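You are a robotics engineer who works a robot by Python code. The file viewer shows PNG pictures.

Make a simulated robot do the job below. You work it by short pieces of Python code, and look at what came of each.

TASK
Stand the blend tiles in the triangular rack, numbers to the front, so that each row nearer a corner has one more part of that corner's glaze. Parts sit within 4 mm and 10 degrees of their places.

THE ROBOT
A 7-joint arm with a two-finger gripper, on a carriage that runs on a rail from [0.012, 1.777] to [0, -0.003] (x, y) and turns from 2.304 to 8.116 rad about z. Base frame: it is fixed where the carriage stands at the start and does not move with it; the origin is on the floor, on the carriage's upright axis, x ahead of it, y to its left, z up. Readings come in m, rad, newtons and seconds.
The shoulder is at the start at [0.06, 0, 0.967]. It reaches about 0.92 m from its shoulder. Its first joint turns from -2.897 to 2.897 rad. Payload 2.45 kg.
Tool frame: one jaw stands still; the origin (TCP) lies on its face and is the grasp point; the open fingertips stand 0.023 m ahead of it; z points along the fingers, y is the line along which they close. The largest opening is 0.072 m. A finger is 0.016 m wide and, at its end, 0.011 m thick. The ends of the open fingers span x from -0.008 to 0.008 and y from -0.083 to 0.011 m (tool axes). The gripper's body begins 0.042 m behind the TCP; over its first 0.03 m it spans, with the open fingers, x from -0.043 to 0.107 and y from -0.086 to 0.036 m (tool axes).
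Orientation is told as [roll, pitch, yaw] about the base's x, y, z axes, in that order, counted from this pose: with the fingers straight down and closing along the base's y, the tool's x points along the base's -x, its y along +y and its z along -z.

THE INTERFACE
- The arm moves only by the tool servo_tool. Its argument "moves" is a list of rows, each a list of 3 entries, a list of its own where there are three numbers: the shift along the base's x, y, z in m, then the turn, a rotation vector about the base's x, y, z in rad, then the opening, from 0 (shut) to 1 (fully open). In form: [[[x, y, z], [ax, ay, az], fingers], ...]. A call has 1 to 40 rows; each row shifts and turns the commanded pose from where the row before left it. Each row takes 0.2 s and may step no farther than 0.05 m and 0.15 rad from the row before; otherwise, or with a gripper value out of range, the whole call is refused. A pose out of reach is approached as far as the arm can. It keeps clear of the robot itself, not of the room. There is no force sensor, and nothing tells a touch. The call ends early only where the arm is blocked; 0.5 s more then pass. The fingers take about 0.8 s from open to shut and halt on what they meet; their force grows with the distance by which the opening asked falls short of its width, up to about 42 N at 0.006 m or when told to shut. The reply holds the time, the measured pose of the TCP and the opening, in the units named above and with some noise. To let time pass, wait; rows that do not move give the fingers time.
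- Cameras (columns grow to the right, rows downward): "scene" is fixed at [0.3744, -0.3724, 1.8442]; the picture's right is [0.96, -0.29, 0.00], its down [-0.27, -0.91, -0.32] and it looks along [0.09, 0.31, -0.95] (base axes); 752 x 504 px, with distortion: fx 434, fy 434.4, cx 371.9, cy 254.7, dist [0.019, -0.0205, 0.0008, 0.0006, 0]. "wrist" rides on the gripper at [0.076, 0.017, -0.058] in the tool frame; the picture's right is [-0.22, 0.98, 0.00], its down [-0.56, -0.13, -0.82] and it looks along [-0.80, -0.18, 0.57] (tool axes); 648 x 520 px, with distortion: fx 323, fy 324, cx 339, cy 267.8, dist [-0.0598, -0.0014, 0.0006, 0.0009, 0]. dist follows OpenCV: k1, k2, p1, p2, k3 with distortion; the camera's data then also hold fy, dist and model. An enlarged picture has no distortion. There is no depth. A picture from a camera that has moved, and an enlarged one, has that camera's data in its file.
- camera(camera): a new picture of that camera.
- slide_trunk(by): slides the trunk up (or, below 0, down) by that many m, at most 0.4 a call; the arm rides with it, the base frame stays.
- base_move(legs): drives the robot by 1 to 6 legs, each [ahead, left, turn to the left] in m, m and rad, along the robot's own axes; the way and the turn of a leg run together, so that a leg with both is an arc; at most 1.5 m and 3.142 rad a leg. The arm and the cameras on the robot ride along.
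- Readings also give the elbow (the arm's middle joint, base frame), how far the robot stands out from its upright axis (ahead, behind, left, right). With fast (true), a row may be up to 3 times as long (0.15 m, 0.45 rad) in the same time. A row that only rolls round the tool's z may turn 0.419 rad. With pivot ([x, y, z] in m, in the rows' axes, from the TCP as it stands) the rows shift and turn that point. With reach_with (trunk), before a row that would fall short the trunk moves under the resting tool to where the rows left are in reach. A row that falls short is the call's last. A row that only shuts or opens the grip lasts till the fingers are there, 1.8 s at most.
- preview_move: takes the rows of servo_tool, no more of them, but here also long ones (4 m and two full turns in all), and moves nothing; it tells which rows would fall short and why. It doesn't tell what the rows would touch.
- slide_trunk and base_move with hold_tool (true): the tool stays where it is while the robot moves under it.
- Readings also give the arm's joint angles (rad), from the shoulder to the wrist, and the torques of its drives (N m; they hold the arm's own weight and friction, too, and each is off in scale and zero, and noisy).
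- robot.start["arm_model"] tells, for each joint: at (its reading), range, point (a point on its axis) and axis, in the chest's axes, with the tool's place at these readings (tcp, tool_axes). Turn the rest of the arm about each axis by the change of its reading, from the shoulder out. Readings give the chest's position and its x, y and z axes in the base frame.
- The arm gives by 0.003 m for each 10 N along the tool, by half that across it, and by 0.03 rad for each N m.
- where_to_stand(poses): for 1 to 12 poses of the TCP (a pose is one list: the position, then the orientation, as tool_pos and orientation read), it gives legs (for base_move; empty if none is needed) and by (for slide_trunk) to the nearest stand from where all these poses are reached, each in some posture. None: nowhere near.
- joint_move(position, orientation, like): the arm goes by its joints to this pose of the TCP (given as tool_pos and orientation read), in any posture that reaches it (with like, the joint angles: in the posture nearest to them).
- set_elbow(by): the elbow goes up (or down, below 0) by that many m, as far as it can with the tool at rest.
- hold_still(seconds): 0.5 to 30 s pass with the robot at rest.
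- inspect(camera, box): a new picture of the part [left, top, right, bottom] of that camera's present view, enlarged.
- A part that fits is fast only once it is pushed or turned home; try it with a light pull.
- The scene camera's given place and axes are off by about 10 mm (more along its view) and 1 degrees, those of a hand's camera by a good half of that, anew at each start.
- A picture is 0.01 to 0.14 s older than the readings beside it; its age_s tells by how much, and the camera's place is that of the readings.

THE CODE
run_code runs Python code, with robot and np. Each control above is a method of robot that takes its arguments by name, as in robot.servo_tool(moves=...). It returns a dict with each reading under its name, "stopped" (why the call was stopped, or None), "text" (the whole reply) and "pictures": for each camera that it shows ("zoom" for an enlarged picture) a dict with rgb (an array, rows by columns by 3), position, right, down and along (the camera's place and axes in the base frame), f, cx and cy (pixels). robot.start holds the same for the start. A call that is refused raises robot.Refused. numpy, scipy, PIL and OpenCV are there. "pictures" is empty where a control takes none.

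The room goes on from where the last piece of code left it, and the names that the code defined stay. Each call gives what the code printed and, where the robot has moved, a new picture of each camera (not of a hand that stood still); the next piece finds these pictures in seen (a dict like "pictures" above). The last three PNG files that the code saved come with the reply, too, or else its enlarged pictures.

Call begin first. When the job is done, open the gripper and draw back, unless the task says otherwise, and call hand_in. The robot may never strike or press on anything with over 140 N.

Request:
begin()

```text
The code runs in /workdir/runs/start0.
t: 0.0
tool_pos: [0.3257, 0.0418, 1.155]
orientation: [0.001, 0.0, -0.002]
gripper_width: 0.0722
joint angles: [-0.021, -0.232, 0.103, 2.025, -0.456, 1.609, -0.363]
joint torques: [-0.23, -3.23, 0.13, -7.39, -0.27, -0.2, 0.03]
elbow: [0.0037, 0.0022, 1.3712]
trunk travel left (down, up): [-0.45, 0.14]
robot x, y, heading: [0.0012, 0.0011, 0.003]
stands out: [0.383, 0.228, 1.988, 0.218]
chest position: [0.0011, -0.0002, 0.9662]
chest axes: [[1.0, 0.0, 0.0], [0.0, 1.0, 0.0], [0.0, 0.0, 1.0]]
at 0 s; pictures: scene, wrist
```

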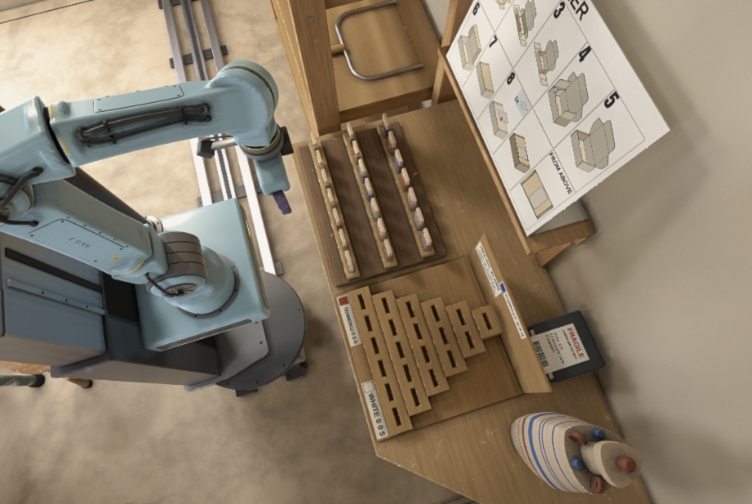

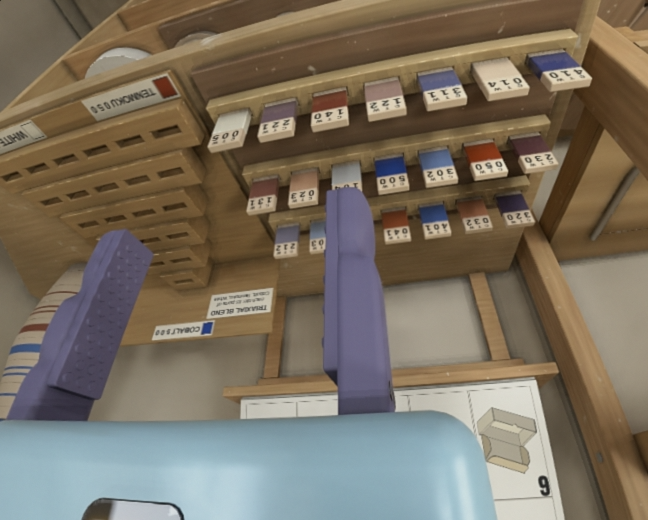

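```python
import json
print({k:(v if k!='pictures' else list(v)) for k,v in robot.start.items()})
for k,p in robot.start['pictures'].items():
    print(k,{a:b for a,b in p.items() if a!='rgb'})
r=robot.inspect(camera='scene',box=[290,100,490,300])
r=robot.inspect(camera='scene',box=[320,230,560,450])
r=robot.inspect(camera='wrist',box=[190,20,610,290])
```

```text
{'stopped': None, 'text': 't: 0.0\ntool_pos: [0.3257, 0.0418, 1.155]\norientation: [0.001, 0.0, -0.002]\ngripper_width: 0.0722\njoint angles: [-0.021, -0.232, 0.103, 2.025, -0.456, 1.609, -0.363]\njoint torques: [-0.23, -3.23, 0.13, -7.39, -0.27, -0.2, 0.03]\nelbow: [0.0037, 0.0022, 1.3712]\ntrunk travel left (down, up): [-0.45, 0.14]\nrobot x, y, heading: [0.0012, 0.0011, 0.003]\nstands out: [0.383, 0.228, 1.988, 0.218]\nchest position: [0.0011, -0.0002, 0.9662]\nchest axes: [[1.0, 0.0, 0.0], [0.0, 1.0, 0.0], [0.0, 0.0, 1.0]]', 't': 0.0, 'tool_pos': [0.3257, 0.0418, 1.155], 'orientation': [0.001, 0.0, -0.002], 'gripper_width': 0.0722, 'joint angles': [-0.021, -0.232, 0.103, 2.025, -0.456, 1.609, -0.363], 'joint torques': [-0.23, -3.23, 0.13, -7.39, -0.27, -0.2, 0.03], 'elbow': [0.0037, 0.0022, 1.3712], 'trunk travel left (down, up)': [-0.45, 0.14], 'robot x, y, heading': [0.0012, 0.0011, 0.003], 'stands out': [0.383, 0.228, 1.988, 0.218], 'chest position': [0.0011, -0.0002, 0.9662], 'chest axes': [[1.0, 0.0, 0.0], [0.0, 1.0, 0.0], [0.0, 0.0, 1.0]], 'pictures': ['scene', 'wrist'], 'arm_model': {'at': [-0.02042, -0.23283, 0.10297, 2.02493, -0.45466, 1.60972, -0.36373], 'range': [[-2.86234, 2.86234], [-1.46608, 2.05949], [-2.56563, 2.56563], [0.03491, 2.56563], [-2.86234, 2.86234], [-2.86234, 2.86234], [-3.00197, 3.00197]], 'point': [[0.06, 0.0, -0.1684], [0.06, 0.0, 0.0], [0.0319, -0.0006, 0.1185], [0.0033, 0.0028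, 0.4037], [0.1121, 0.0163, 0.4182], [0.3256, 0.0411, 0.3695], [0.3257, 0.0411, 0.2995]], 'axis': [[0.0, 0.0, -1.0], [-0.0204, 0.9998, 0.0], [-0.2307, -0.0047, 0.973], [-0.1203, 0.9924, -0.0237], [0.9689, 0.1122, -0.2207], [0.3087, 0.8093, -0.4997], [0.0002, 0.0005, -1.0]], 'slides': [False, False, False, False, False, False, False], 'tcp': [0.3257, 0.0412, 0.1879], 'tool_axes': [[-1.0, 0.0007, -0.0002], [0.0007, 1.0, 0.0005], [0.0002, 0.0005, -1.0]]}}
scene {'position': array([ 0.3744, -0.3724,  1.8442]), 'right': array([ 0.9569, -0.2904,  0.    ]), 'down': array([-0.2748, -0.9054, -0.3236]), 'along': array([ 0.094 ,  0.3097, -0.9462]), 'f': 434.0, 'cx': 371.9, 'cy': 254.7, 'fy': 434.4, 'dist': array([ 0.019 , -0.0205,  0.0008,  0.0006,  0.    ]), 'model': 'radial', 'age_s': 0.099}
wrist {'position': array([0.2511, 0.0578, 1.2123]), 'right': array([0.2178, 0.976 , 0.    ]), 'down': array([ 0.5589, -0.1247,  0.8198]), 'along': array([ 0.8001, -0.1786, -0.5726]), 'f': 323.0, 'cx': 339.0, 'cy': 267.8, 'fy': 324.0, 'dist': array([-0.0598, -0.0014,  0.0006,  0.0009,  0.    ]), 'model': 'radial', 'age_s': 0.036}
at 0 s; pictures: 002_zoom.png, 003_zoom.png, 004_zoom.png
```

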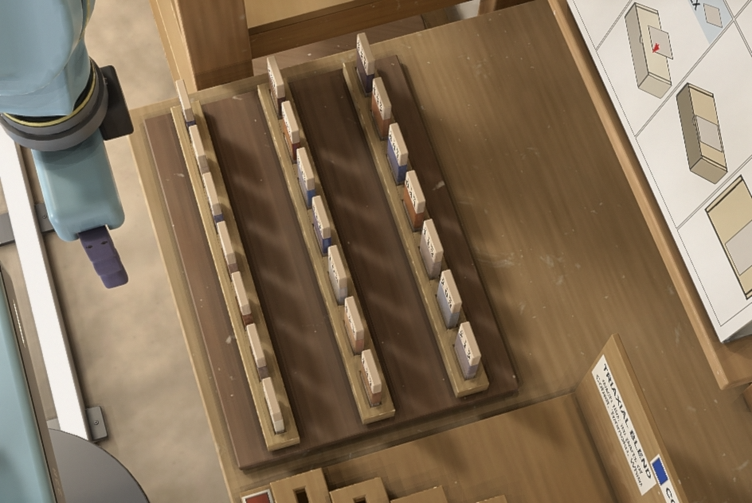

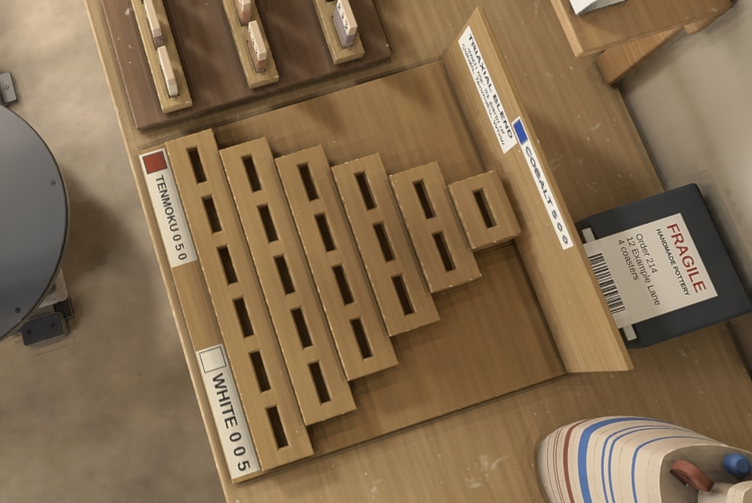

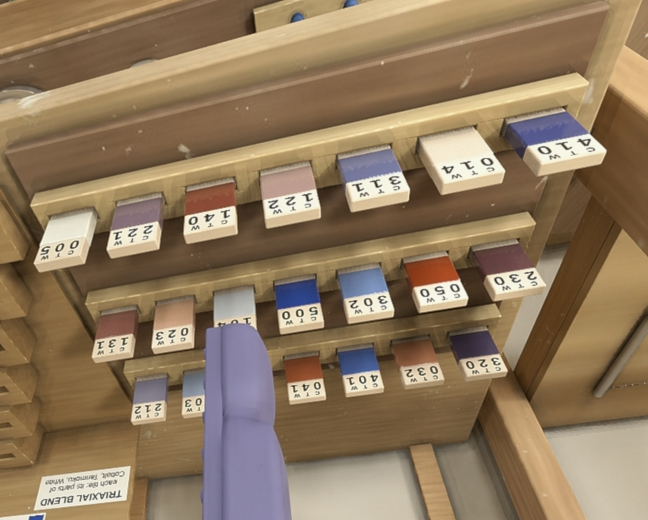

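```python
import cv2, numpy as np, pickle, os
from PIL import Image
from scipy.spatial.transform import Rotation as Rot
from scipy.optimize import least_squares
np.set_printoptions(precision=4,suppress=True,linewidth=160)
def Kd(p):
    return np.array([[p['f'],0,p['cx']],[0,p.get('fy',p['f']),p['cy']],[0,0,1.]]), np.array(p.get('dist',np.zeros(5)),float)
def Rc(p): return np.array([p['right'],p['down'],p['along']]).T
def ray(p,uv):
    K,d=Kd(p); n=cv2.undistortPoints(np.array(uv,float).reshape(-1,1,2),K,d).reshape(-1,2)
    v=np.c_[n,np.ones(len(n))]@Rc(p).T
    return v/np.linalg.norm(v,axis=1)[:,None]
def tri(obs):
    A=np.zeros((3,3));b=np.zeros(3)
    for p,uv in obs:
        v=ray(p,uv)[0];M=np.eye(3)-np.outer(v,v);A+=M;b+=M@p['position']
    X=np.linalg.solve(A,b)
    return X,[float(np.linalg.norm(np.cross(ray(p,uv)[0],X-p['position']))) for p,uv in obs]
S0=robot.start['pictures']['scene'];W0=robot.start['pictures']['wrist']
def sv(img,name,rot=False,scale=1):
    im=Image.fromarray(img)
    if rot: im=im.rotate(180)
    if scale!=1: im=im.resize((int(im.width*scale),int(im.height*scale)),Image.LANCZOS)
    im.save(name)
def z1(u,v): return (290+u*200/503-(752-503)/2*200/503,100+v*200/503)
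print(r['pictures']['zoom'].keys(), {k:v for k,v in r['pictures']['zoom'].items() if k!='rgb'})
for nm,a,b in [('005 top',(351,270),(226,148)),('410 top',(316,136),(570,84)),('212 top',(428,236),(286,256)),('320 top',(386,119),(519,223)),('slot050',(361,301),(163,131))]:
    print(nm,tri([(S0,a),(W0,b)]))
r=robot.inspect(camera='wrist',box=[0,60,290,350])
sv(r['pictures']['zoom']['rgb'],'a.png',True,1.5)
r=robot.inspect(camera='wrist',box=[190,270,290,340])
sv(r['pictures']['zoom']['rgb'],'b.png',True)
```

```text
dict_keys(['position', 'right', 'down', 'along', 'f', 'cx', 'cy', 'age_s', 'rgb']) {'position': array([0.2511, 0.0578, 1.2123]), 'right': array([0.2178, 0.976 , 0.    ]), 'down': array([ 0.5589, -0.1247,  0.8198]), 'along': array([ 0.8001, -0.1786, -0.5726]), 'f': 457.0, 'cx': 223.7, 'cy': 437.3, 'age_s': 0.036}
005 top (array([ 0.4118, -0.0942,  0.9338]), [0.0012502075012691706, 0.001250207501269101])
410 top (array([0.4203, 0.2385, 0.9372]), [0.01453804809847739, 0.014538048098477478])
212 top (array([ 0.5868, -0.0827,  0.9499]), [0.010815110246240748, 0.010815110246240598])
320 top (array([0.5954, 0.2304, 0.9422]), [0.015915478793408475, 0.015915478793408468])
slot050 (array([ 0.4049, -0.1645,  0.9015]), [0.009416697402732987, 0.009416697402733043])
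at 0 s; pictures: a.png, b.png
```

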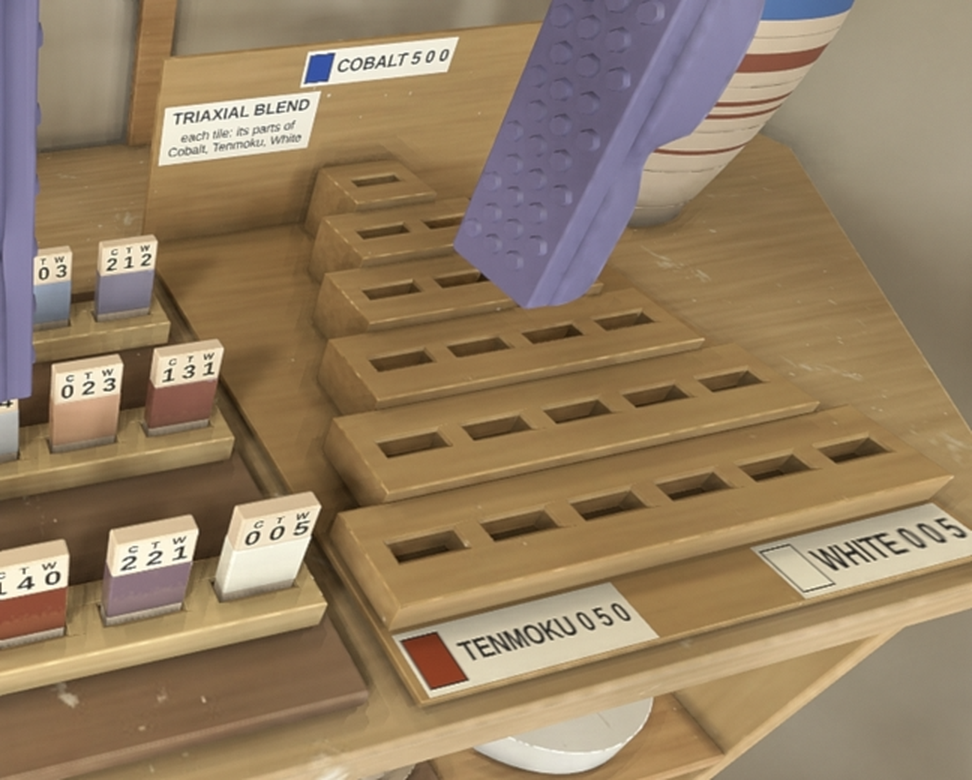

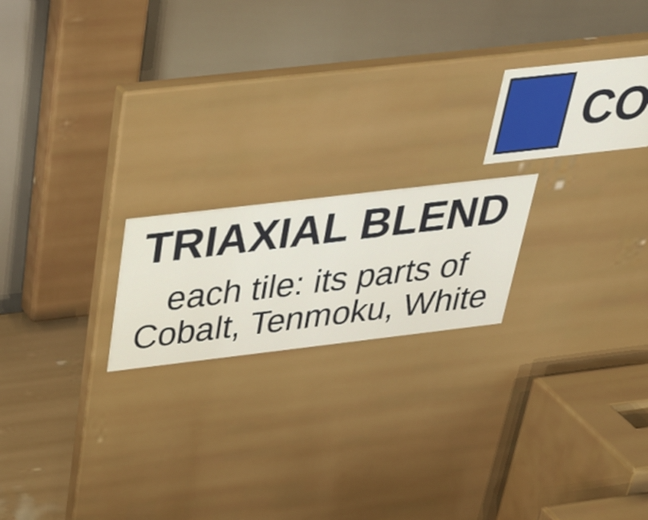

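```python
R0=np.diag([-1.,1,-1])
def Rof(o): return Rot.from_euler('xyz',o).as_matrix()@R0
def oof(R): return Rot.from_matrix(R@R0.T).as_euler('xyz')
class St: pass
st=St(); st.p=np.array(robot.start['tool_pos']); st.R=Rof([0,0,0]); st.g=1.0; st.last=robot.start
def rows_to(p,R,g,step=0.04,rstep=0.12,p0=None,Rs=None):
    p0=st.p if p0 is None else p0; Rs=st.R if Rs is None else Rs
    d=np.array(p)-p0; w=Rot.from_matrix(R@Rs.T).as_rotvec()
    n=max(1,int(np.ceil(max(np.linalg.norm(d)/step,np.linalg.norm(w)/rstep)-1e-9)))
    return [[(d/n).tolist(),(w/n).tolist(),float(g)] for i in range(n)]
def goto(p=None,o=None,g=None,step=0.04,rstep=0.12,R=None,quiet=False):
    p=st.p if p is None else np.array(p,float)
    if R is None: R=st.R if o is None else Rof(o)
    g=st.g if g is None else g
    rows=rows_to(p,R,g,step,rstep)
    for i in range(0,len(rows),40):
        r=robot.servo_tool(moves=rows[i:i+40])
        st.last=r
        if r['stopped']:
            print('STOPPED',r['text']); st.p=np.array(r['tool_pos']); st.R=Rof(r['orientation']); st.g=g
            raise RuntimeError('stopped')
    st.p=p.copy(); st.R=R; st.g=g
    if not quiet:
        print('at',np.array(r['tool_pos']),'err mm',((np.array(r['tool_pos'])-p)*1e3).round(1),'rot err',Rot.from_matrix(Rof(r['orientation'])@R.T).as_rotvec().round(4),'w',r['gripper_width'])
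    return r
views=[]
def snap(tag=''):
    r=robot.camera(camera='wrist'); p=dict(r['pictures']['wrist']); p['tag']=tag
    p['r']={k:v for k,v in r.items() if k not in('pictures',)}
    views.append(p); return p
print(robot.camera(camera='wrist')['text'])
for i in range(6):
    r=robot.camera(camera='wrist'); print(r.get('tool_pos'),r.get('orientation'),r['pictures']['wrist']['position'],r['pictures']['wrist']['along'])
p=snap('start')
r=goto([0.36,0.07,1.13],[0,0.35,0]); print(r['text'])
p=snap('a'); sv(p['rgb'],'a.png',True,1.5)
r=goto([0.36,-0.27,1.13],[0,0.35,0]); print(r['text'])
p=snap('b'); sv(p['rgb'],'b.png',True,1.5)
```

```text
taken
None None [0.2511 0.0578 1.2123] [ 0.8001 -0.1786 -0.5726]
None None [0.2511 0.0578 1.2123] [ 0.8001 -0.1786 -0.5726]
None None [0.2511 0.0578 1.2123] [ 0.8001 -0.1786 -0.5726]
None None [0.2511 0.0578 1.2123] [ 0.8001 -0.1786 -0.5726]
None None [0.2511 0.0578 1.2123] [ 0.8001 -0.1786 -0.5726]
None None [0.2511 0.0578 1.2123] [ 0.8001 -0.1786 -0.5726]
at [0.3589 0.0681 1.1293] err mm [-1.1 -1.9 -0.7] rot err [-0.0019  0.     -0.0013] w 0.0722
t: 1.1
tool_pos: [0.3589, 0.0681, 1.1293]
orientation: [-0.002, 0.35, -0.002]
gripper_width: 0.0722
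joint angles: [-0.051, 0.031, 0.138, 1.88, -0.557, 1.918, -0.438]
joint torques: [0.16, -8.16, 0.16, -6.8, -0.1, 0.05, 0.05]
elbow: [0.1101, 0.0079, 1.3701]
joints allow a turn about the tool's z of: [3.316, -2.443]
trunk travel left (down, up): [-0.45, 0.14]
robot x, y, heading: [0.0012, 0.0011, 0.003]
stands out: [0.486, 0.228, 1.988, 0.218]
chest position: [0.001, -0.0002, 0.9662]
chest axes: [[1.0, 0.0, 0.0002], [0.0, 1.0, 0.0001], [-0.0002, -0.0001, 1.0]]
at [ 0.3581 -0.272   1.1275] err mm [-1.9 -2.  -2.5] rot err [ 0.0038 -0.002  -0.0024] w 0.0722
t: 3.4
tool_pos: [0.3581, -0.272, 1.1275]
orientation: [0.004, 0.348, -0.001]
gripper_width: 0.0722
joint angles: [0.433, 0.237, -0.267, 1.625, -0.764, 1.895, -1.283]
joint torques: [-0.54, -11.6, -0.12, -7.2, -0.52, -0.24, 0.05]
elbow: [0.1715, -0.0614, 1.3526]
joints allow a turn about the tool's z of: [6.283, -1.745]
trunk travel left (down, up): [-0.45, 0.14]
robot x, y, heading: [0.0012, 0.0012, 0.003]
stands out: [0.483, 0.228, 1.988, 0.358]
chest position: [0.001, 0.0001, 0.9662]
chest axes: [[1.0, 0.0, 0.0002], [0.0, 1.0, -0.0003], [-0.0002, 0.0003, 1.0]]
at 3 s; pictures: scene, wrist, a.png, b.png
```

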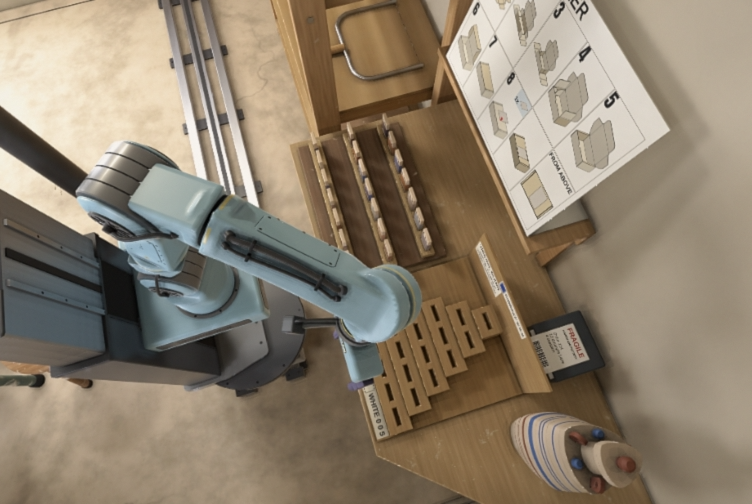

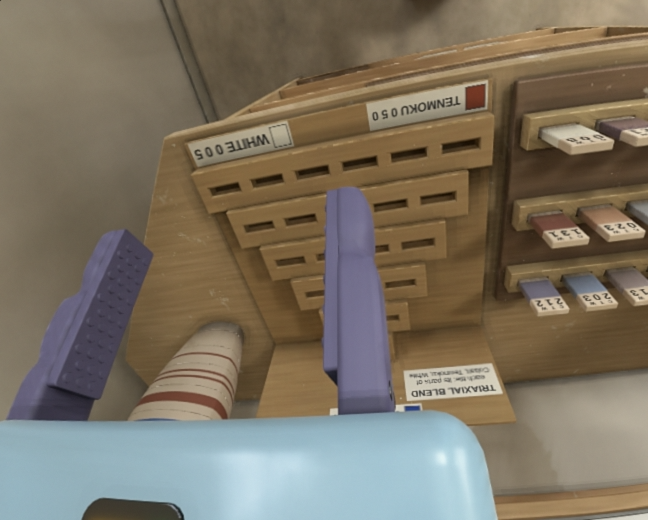

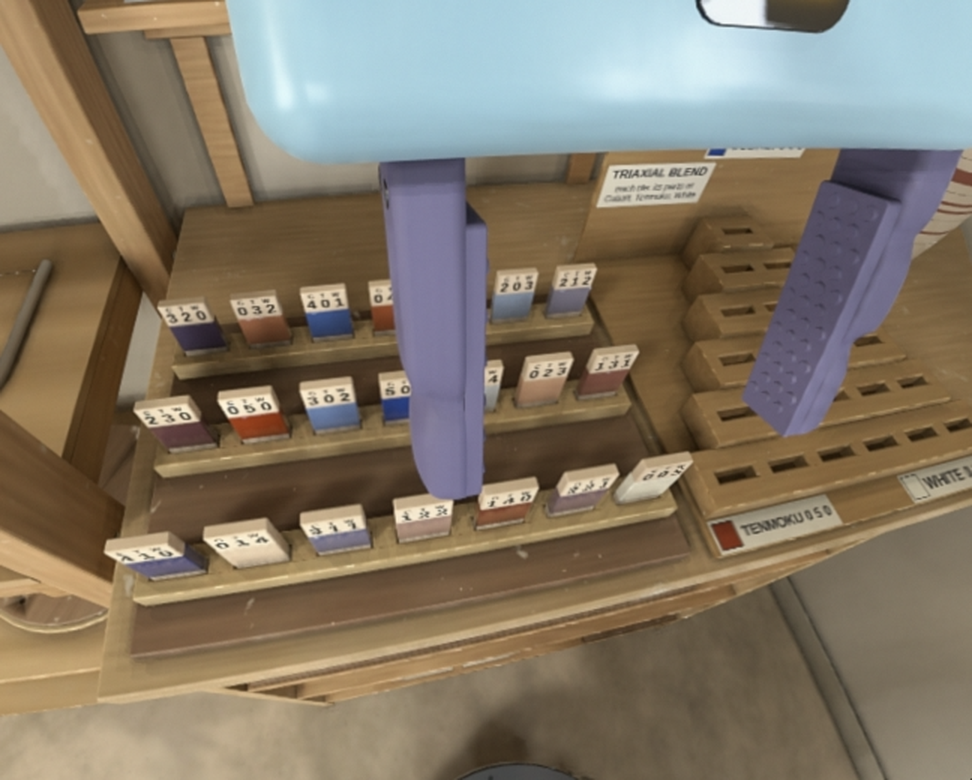

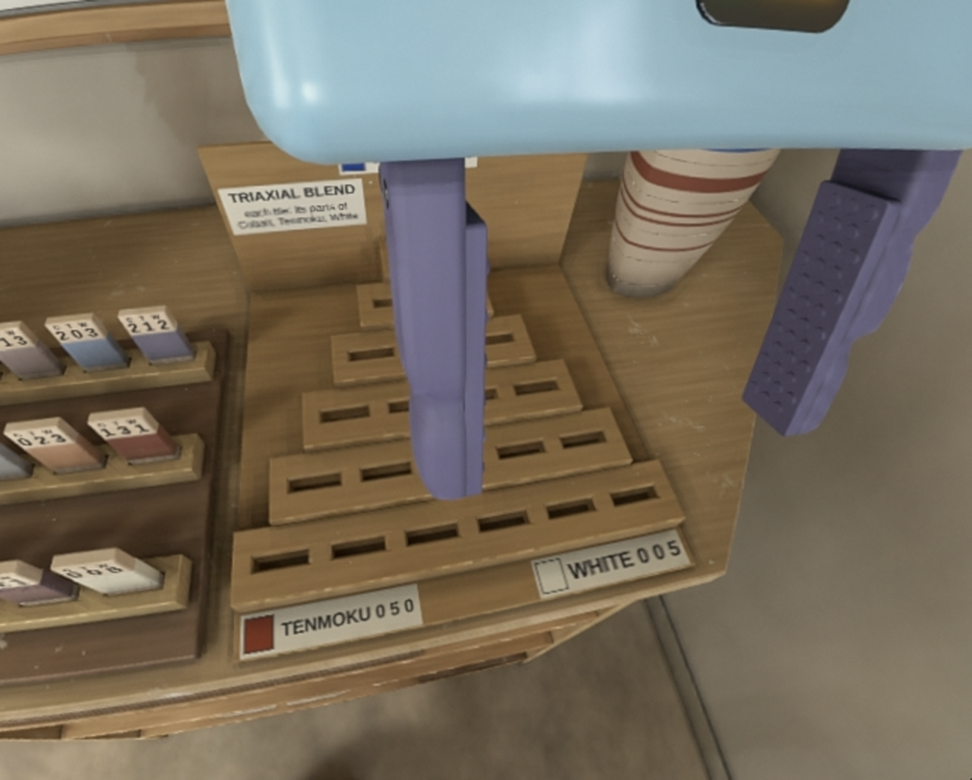

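```python
CM=np.array([0.076,0.017,-0.058])
def tool_from_pic(p):
    pass
for i in range(4):
    r=robot.servo_tool(moves=[[[0,0,0],[0,0,0],1.0]])
    w=r['pictures'].get('wrist')
    R=Rof(r['orientation'])
    print(r['t'],r['tool_pos'],r['orientation'],list(r['pictures']), None if w is None else (w['position'],R.T@(w['position']-np.array(r['tool_pos'])),w['along']))
    w=robot.camera(camera='wrist')['pictures']['wrist']; print('    ',w['position'],R.T@(w['position']-np.array(r['tool_pos'])),w['along'])
views.clear()
def snap(tag=''):
    r=robot.camera(camera='wrist'); p=dict(r['pictures']['wrist']); p['tag']=tag
    p['r']={k:v for k,v in st.last.items() if k not in('pictures',)}
    views.append(p); return p
poses=[([0.36,-0.27,1.13],[0,0.35,0]),([0.36,-0.38,1.08],[0,0.3,0.4]),([0.42,-0.36,1.10],[0,0.55,0.8]),([0.42,-0.22,1.10],[0,0.6,0.2]),([0.40,-0.18,1.08],[0,0.4,-0.5]),
([0.34,-0.20,1.04],[0,0.0,0]),([0.36,-0.12,1.06],[0.3,0.3,0]),([0.40,-0.08,1.10],[-0.3,0.5,0.5]),([0.42,0.0,1.10],[0,0.6,0]),([0.34,0.02,1.04],[0,0.0,0.2]),([0.38,0.10,1.08],[0,0.35,0.3]),([0.40,0.10,1.10],[0,0.5,-0.5]),([0.44,-0.05,1.13],[0,0.5,-1.0])]
for P,O in poses:
    goto(P,O); robot.hold_still(seconds=0.5); snap()
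ims=[cv2.resize(v['rgb'][::-1,::-1],(324,260),interpolation=cv2.INTER_AREA) for v in views]
while len(ims)%4: ims.append(ims[0]*0)
sv(np.vstack([np.hstack(ims[i:i+4]) for i in range(0,len(ims),4)]),'a.png')
```

```text
3.7 [0.3585, -0.2719, 1.1273] [0.002, 0.348, -0.001] [] None
     [ 0.3087 -0.2542  1.2073] [ 0.0741  0.0178 -0.0582] [ 0.5544 -0.1782 -0.813 ]
4.0 [0.3585, -0.2721, 1.1272] [0.002, 0.348, -0.001] [] None
     [ 0.3087 -0.2544  1.2072] [ 0.0741  0.0178 -0.0582] [ 0.5544 -0.1784 -0.813 ]
4.3 [0.3585, -0.2721, 1.1272] [0.002, 0.348, -0.001] [] None
     [ 0.3087 -0.2544  1.2072] [ 0.0741  0.0178 -0.0582] [ 0.5543 -0.1784 -0.813 ]
4.6 [0.3585, -0.272, 1.1272] [0.002, 0.348, -0.001] [] None
     [ 0.3087 -0.2544  1.2072] [ 0.0741  0.0177 -0.0582] [ 0.5543 -0.1784 -0.813 ]
at [ 0.3585 -0.272   1.1272] err mm [-1.5 -2.  -2.8] rot err [ 0.0019 -0.002  -0.0017] w 0.0722
at [ 0.3597 -0.3813  1.0801] err mm [-0.3 -1.3  0.1] rot err [0.003  0.0002 0.0021] w 0.0722
at [ 0.4206 -0.3629  1.0994] err mm [ 0.6 -2.9 -0.6] rot err [-0.0032 -0.0004  0.0046] w 0.0722
at [ 0.4211 -0.2221  1.1014] err mm [ 1.1 -2.1  1.4] rot err [0.0016 0.0003 0.0009] w 0.0722
at [ 0.3986 -0.1795  1.0812] err mm [-1.4  0.5  1.2] rot err [ 0.0003 -0.0013  0.0016] w 0.0722
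at [ 0.339  -0.2006  1.0381] err mm [-1.  -0.6 -1.9] rot err [-0.001 -0.     0.002] w 0.0722
at [ 0.3598 -0.1185  1.0601] err mm [-0.2  1.5  0.1] rot err [ 0.001  -0.003  -0.0033] w 0.0722
at [ 0.4011 -0.0811  1.0994] err mm [ 1.1 -1.1 -0.6] rot err [ 0.002 -0.     0.002] w 0.0722
at [ 0.4214 -0.0003  1.1002] err mm [ 1.4 -0.3  0.2] rot err [-0.    -0.001 -0.003] w 0.0722
at [0.3398 0.0192 1.039 ] err mm [-0.2 -0.8 -1. ] rot err [-0.0004  0.002   0.002 ] w 0.0722
at [0.3794 0.0989 1.0787] err mm [-0.6 -1.1 -1.3] rot err [-0.0033 -0.0052  0.0007] w 0.0722
at [0.4013 0.1006 1.0987] err mm [ 1.3  0.6 -1.3] rot err [ 0.0025  0.0009 -0.002 ] w 0.0722
at [ 0.4405 -0.0491  1.1299] err mm [ 0.5  0.9 -0.1] rot err [ 0.0048 -0.      0.0036] w 0.0722
at 30 s; pictures: scene, wrist, a.png
```

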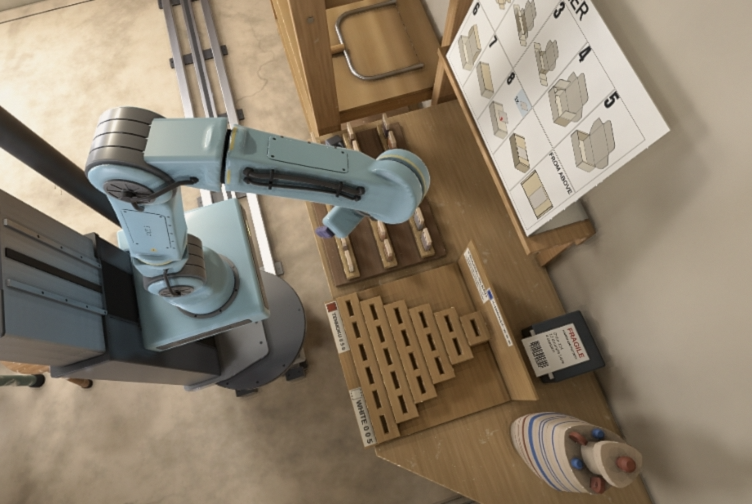

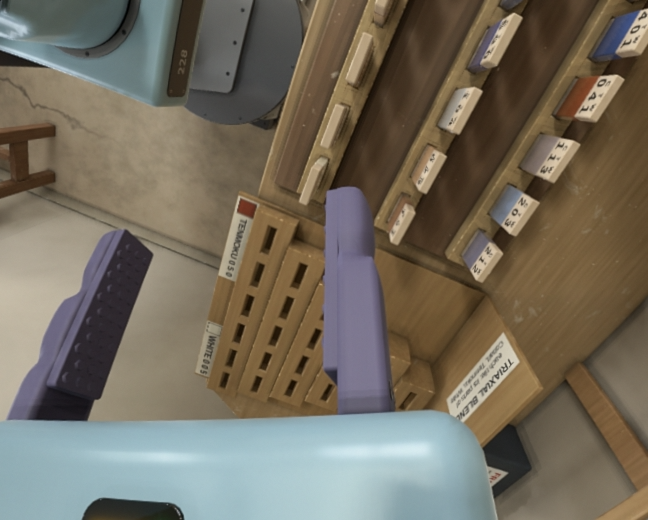

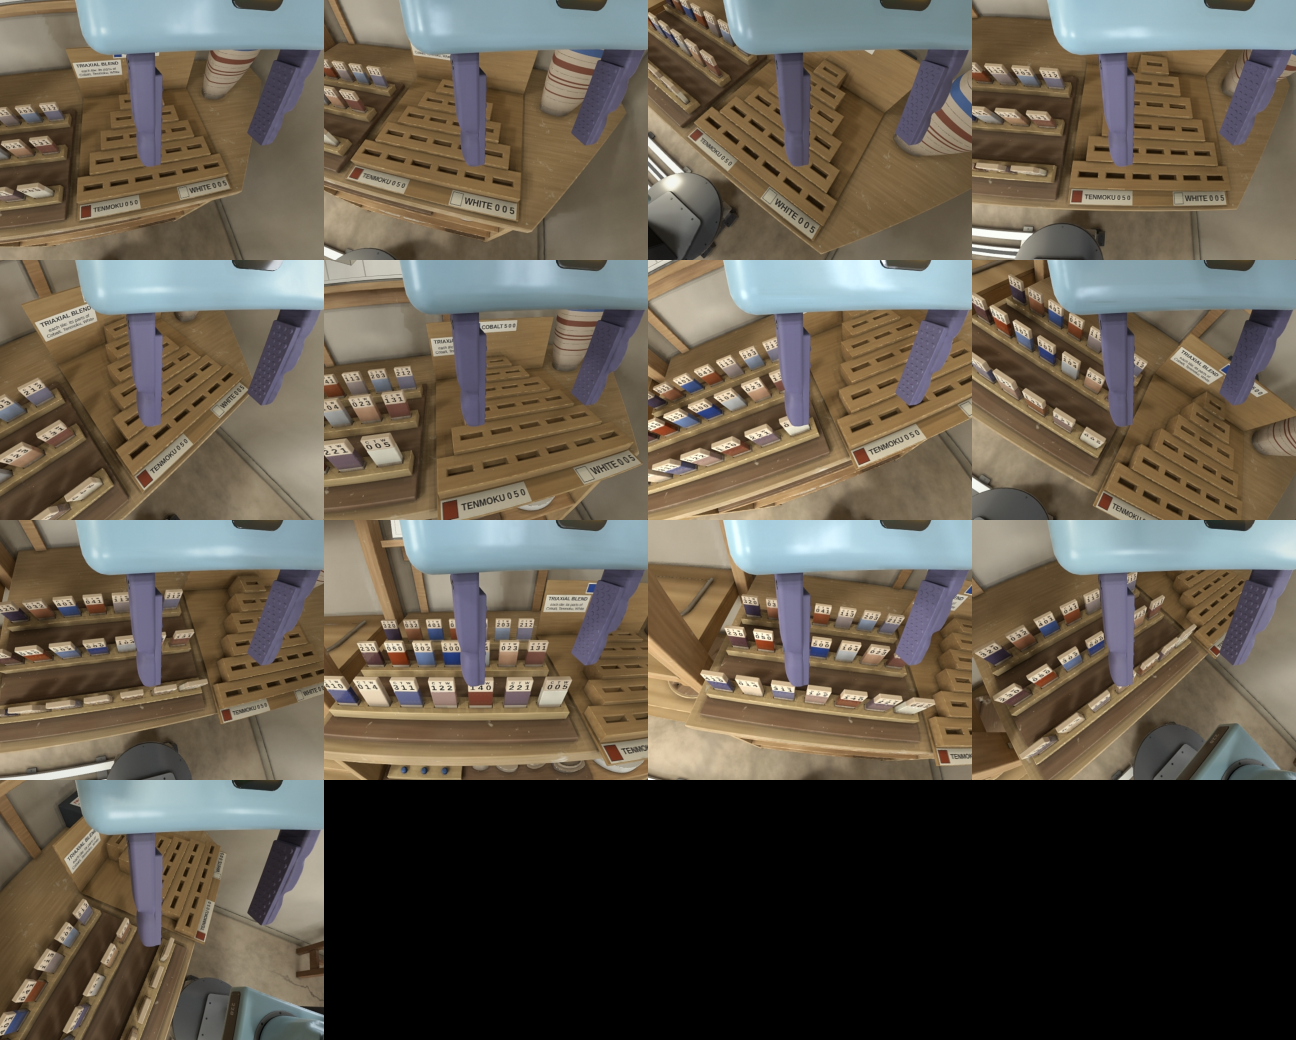

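```python
S1=seen['scene']
a=S0['rgb'][210:470,300:620]; b=S1['rgb'][210:470,300:620]
sv(np.hstack([a,b]),'a.png',False,2.2)
def ortho(p,z,x0=0.33,x1=0.75,y0=-0.5,y1=0.3,res=0.001):
    xs=np.arange(x1,x0,-res); ys=np.arange(y1,y0,-res)
    X,Y=np.meshgrid(xs,ys,indexing='ij')
    P=np.stack([X,Y,np.full_like(X,z)],-1).reshape(-1,3)
    uv,zz=proj(p,P,True)
    uv[zz<0.01]=-1
    m=uv.reshape(X.shape+(2,)).astype(np.float32)
    return cv2.remap(p['rgb'],m[...,0],m[...,1],cv2.INTER_CUBIC)
def proj(p,P,dep=False):
    P=np.array(P,float).reshape(-1,3)
    c=(P-p['position'])@Rc(p); K,d=Kd(p)
    x=c[:,0]/c[:,2]; y=c[:,1]/c[:,2]; r2=x*x+y*y
    f=1+d[0]*r2+d[1]*r2*r2
    xd=x*f+2*d[2]*x*y+d[3]*(r2+2*x*x); yd=y*f+d[2]*(r2+2*y*y)+2*d[3]*x*y
    uv=np.c_[K[0,0]*xd+K[0,2],K[1,1]*yd+K[1,2]]
    zz=np.where(r2<3.5,c[:,2],-1)
    return (uv,zz) if dep else uv
ims=[ortho(v,0.875,0.30,0.66,-0.48,-0.02) for v in views]
for i,im in enumerate(ims):
    cv2.putText(im,str(i),(5,25),0,1,(255,255,0),2)
    cv2.line(im,(0,260),(460,260),(0,255,0),1)
    cv2.line(im,(130,0),(130,360),(0,255,0),1)
ims=[im[:360,:460] for im in ims][:12]
sv(np.vstack([np.hstack(ims[i:i+4]) for i in range(0,len(ims),4)]),'b.png')
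for v in views: print(v['r']['t'],v['r']['tool_pos'],v['r']['elbow'],v['r']['joint torques'],v['r']['robot x, y, heading'],v['r']['chest position'])
```

```text
4.9 [0.3585, -0.272, 1.1272] [0.1715, -0.0614, 1.3526] [-0.28, -11.59, -0.19, -7.13, -0.52, -0.15, 0.07] [0.0012, 0.0011, 0.003] [0.0011, -0.0002, 0.9662]
6.7 [0.3597, -0.3813, 1.0801] [0.2097, -0.117, 1.3298] [-0.85, -14.23, -0.96, -7.23, -0.41, -0.39, 0.09] [0.0012, 0.0012, 0.003] [0.0008, -0.0, 0.9662]
8.4 [0.4206, -0.3629, 1.0994] [0.2366, -0.0969, 1.3223] [-0.05, -15.3, -0.84, -7.45, -0.66, -0.51, 0.11] [0.0012, 0.0011, 0.003] [0.001, -0.0002, 0.9662]
10.5 [0.4211, -0.2221, 1.1014] [0.2463, -0.0512, 1.3274] [0.05, -14.25, -1.16, -7.02, -0.79, -0.03, 0.13] [0.0012, 0.0011, 0.003] [0.0012, -0.0002, 0.9662]
12.8 [0.3986, -0.1795, 1.0812] [0.2024, -0.044, 1.346] [0.25, -11.46, -0.7, -7.35, -0.41, 0.23, 0.06] [0.0012, 0.0011, 0.003] [0.0011, -0.0002, 0.9662]
14.9 [0.339, -0.2006, 1.0381] [0.1072, -0.0273, 1.371] [-0.6, -7.49, 0.23, -7.31, -0.35, -0.18, 0.06] [0.0012, 0.0011, 0.003] [0.0013, -0.0002, 0.9662]
16.5 [0.3598, -0.1185, 1.0601] [0.1524, -0.0309, 1.3616] [0.15, -8.87, 0.0, -6.77, -0.02, 0.25, 0.05] [0.0012, 0.0011, 0.003] [0.0011, -0.0002, 0.9662]
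19.1 [0.4011, -0.0811, 1.0994] [0.1407, 0.0021, 1.3641] [0.1, -8.61, -0.02, -6.8, -0.71, -0.25, 0.07] [0.0012, 0.0011, 0.003] [0.0012, -0.0003, 0.9662]
21.2 [0.4214, -0.0003, 1.1002] [0.211, 0.0062, 1.3459] [0.01, -12.75, -0.08, -6.77, -0.18, 0.25, 0.13] [0.0012, 0.0012, 0.003] [0.001, -0.0001, 0.9662]
23.3 [0.3398, 0.0192, 1.039] [0.0521, -0.0049, 1.3766] [-0.29, -5.37, 0.11, -6.66, -0.19, -0.16, 0.0] [0.0012, 0.0011, 0.003] [0.0015, -0.0001, 0.9662]
25.0 [0.3794, 0.0989, 1.0787] [0.1465, 0.0267, 1.3645] [0.4, -9.84, 0.02, -6.71, -0.16, 0.02, 0.02] [0.0012, 0.0011, 0.003] [0.001, -0.0002, 0.9662]
27.3 [0.4013, 0.1006, 1.0987] [0.1672, 0.0184, 1.3628] [0.25, -10.33, 0.18, -6.87, 0.0, 0.47, 0.06] [0.0012, 0.0011, 0.003] [0.0011, -0.0001, 0.9662]
29.2 [0.4405, -0.0491, 1.1299] [0.188, -0.0165, 1.3565] [-0.81, -11.51, -0.2, -6.82, 0.2, 0.29, 0.15] [0.0012, 0.0012, 0.003] [0.0011, -0.0001, 0.9662]
at 30 s; pictures: a.png, b.png
```

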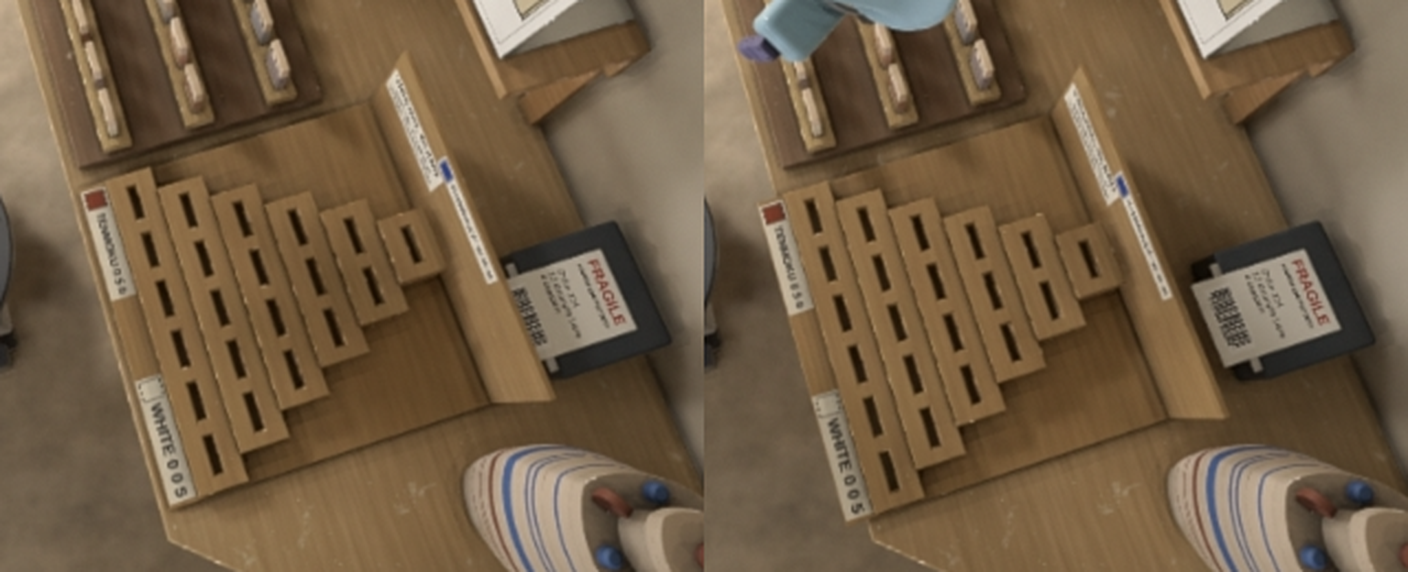

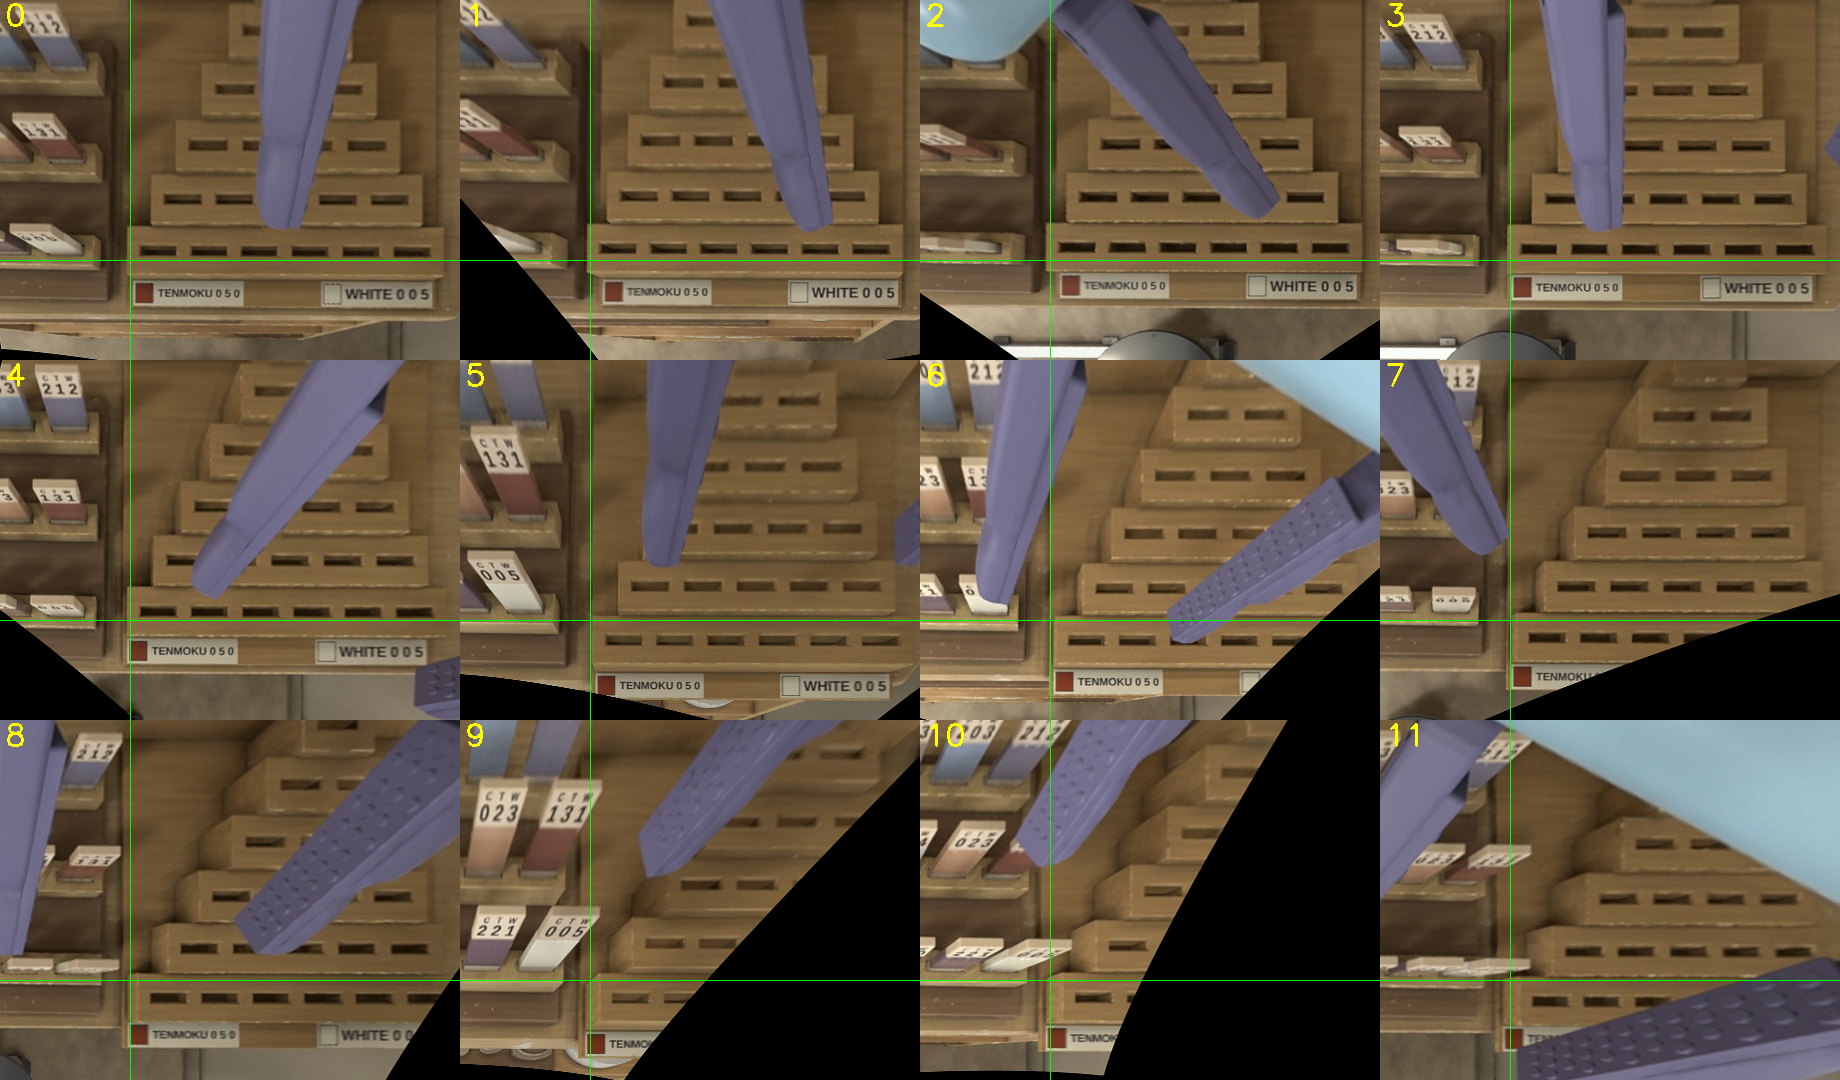

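```python
import time
print(os.cpu_count())
# nominal mount rotation from the start picture
for v,(P,O) in zip(views,poses):
    R=Rof(v['r']['orientation']); tp=np.array(v['r']['tool_pos'])
    print(R.T@(v['position']-tp), Rot.from_matrix(R.T@Rc(v)).as_rotvec(), (v['position']-Rof(O)@CM-P)*1e3)
# gripper mask
stack=np.array([v['rgb'] for v in views]).astype(float)
hsv=cv2.cvtColor(np.median(stack,0).astype(np.uint8),cv2.COLOR_RGB2HSV)
med=np.median(stack,0)
gm=((med[...,2]>med[...,0]+5)).astype(np.uint8)
gm=cv2.morphologyEx(gm,cv2.MORPH_OPEN,np.ones((5,5),np.uint8)); gm[490:,:480]=1
gm=cv2.dilate(gm,np.ones((13,13),np.uint8))
sv((med*(1-0.6*gm[...,None])).astype(np.uint8),'a.png')
```

```text
2
[ 0.0741  0.0177 -0.0582] [-0.6812 -0.8502  1.6372] [ 0.2043 -1.4    -3.3439]
[ 0.0742  0.0156 -0.0567] [-0.6811 -0.8542  1.6358] [ 1.5071 -2.4588 -1.6691]
[ 0.0737  0.0169 -0.0576] [-0.6819 -0.8498  1.6374] [ 1.9147 -1.6124 -2.1707]
[ 0.0757  0.0172 -0.0577] [-0.6829 -0.851   1.632 ] [ 1.1561 -2.1058  1.0177]
[ 0.0732  0.0171 -0.0572] [-0.6805 -0.8517  1.6324] [ 0.4598 -0.5506 -0.6173]
[ 0.0743  0.0173 -0.0585] [-0.6823 -0.8507  1.6345] [ 0.7 -0.4 -1.4]
[ 0.0742  0.0151 -0.056 ] [-0.6815 -0.8501  1.6357] [ 0.5463  0.3995 -2.9937]
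[ 0.076   0.018  -0.0569] [-0.6828 -0.8523  1.6357] [ 0.2361 -1.0997 -1.7539]
[ 0.0734  0.0165 -0.0558] [-0.6812 -0.8506  1.6321] [ 2.2762 -0.7    -3.0823]
[ 0.0752  0.0157 -0.0572] [-0.6835 -0.8498  1.6342] [ 0.9624 -2.0623 -1.6   ]
[ 0.0739  0.015  -0.0571] [-0.6843 -0.8491  1.6374] [ 1.1277 -2.3202 -3.1439]
[ 0.0755  0.0148 -0.0579] [-0.682  -0.8512  1.6317] [ 0.7786 -1.6636 -1.5361]
[ 0.0754  0.0173 -0.0566] [-0.6846 -0.8536  1.6329] [ 0.5071  0.6904 -1.4361]
at 30 s; pictures: a.png
```

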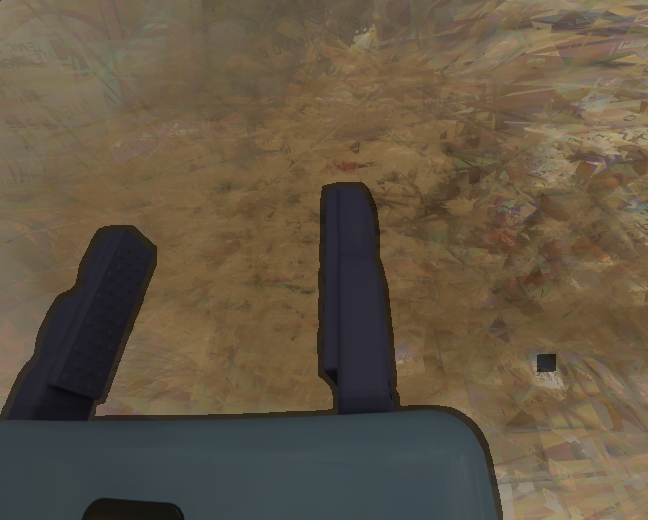

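```python
gm[330:400,520:580]=0
def zoom(box):
    r=robot.inspect(camera='wrist',box=[int(b) for b in box]); return dict(r['pictures']['zoom'])
goto([0.37,-0.03,1.02],[0,0.15,0.2]); robot.hold_still(seconds=0.5)
p=snap('tiles'); sv(p['rgb'],'a.png',True,1.5)
print(proj(p,[[0.41,-0.085,0.90],[0.41,-0.03,0.90]]))
u,v=proj(p,[[0.41,-0.085,0.90]])[0]
z=zoom([u-75,v-60,u+75,v+60]); sv(z['rgb'],'b.png',True,1.5); print({k:v for k,v in z.items() if k!='rgb'})
u,v=proj(p,[[0.41,0.025,0.90]])[0]
z=zoom([u-75,v-60,u+75,v+60]); sv(z['rgb'],'c.png',True,1.5)
```

```text
at [ 0.3681 -0.0302  1.019 ] err mm [-1.9 -0.2 -1. ] rot err [ 0.0007  0.0063 -0.0003] w 0.0722
[[262.2274 174.9737]
 [346.1617 174.5978]]
{'position': array([ 0.3013, -0.0265,  1.087 ]), 'right': array([ 0.0189,  0.9993, -0.0324]), 'down': array([0.6909, 0.0104, 0.7228]), 'along': array([ 0.7227, -0.0359, -0.6903]), 'f': 1348.2, 'cx': 655.6, 'cy': 660.3, 'age_s': 0.034}
at 33 s; pictures: scene, wrist, a.png, b.png, c.png
```

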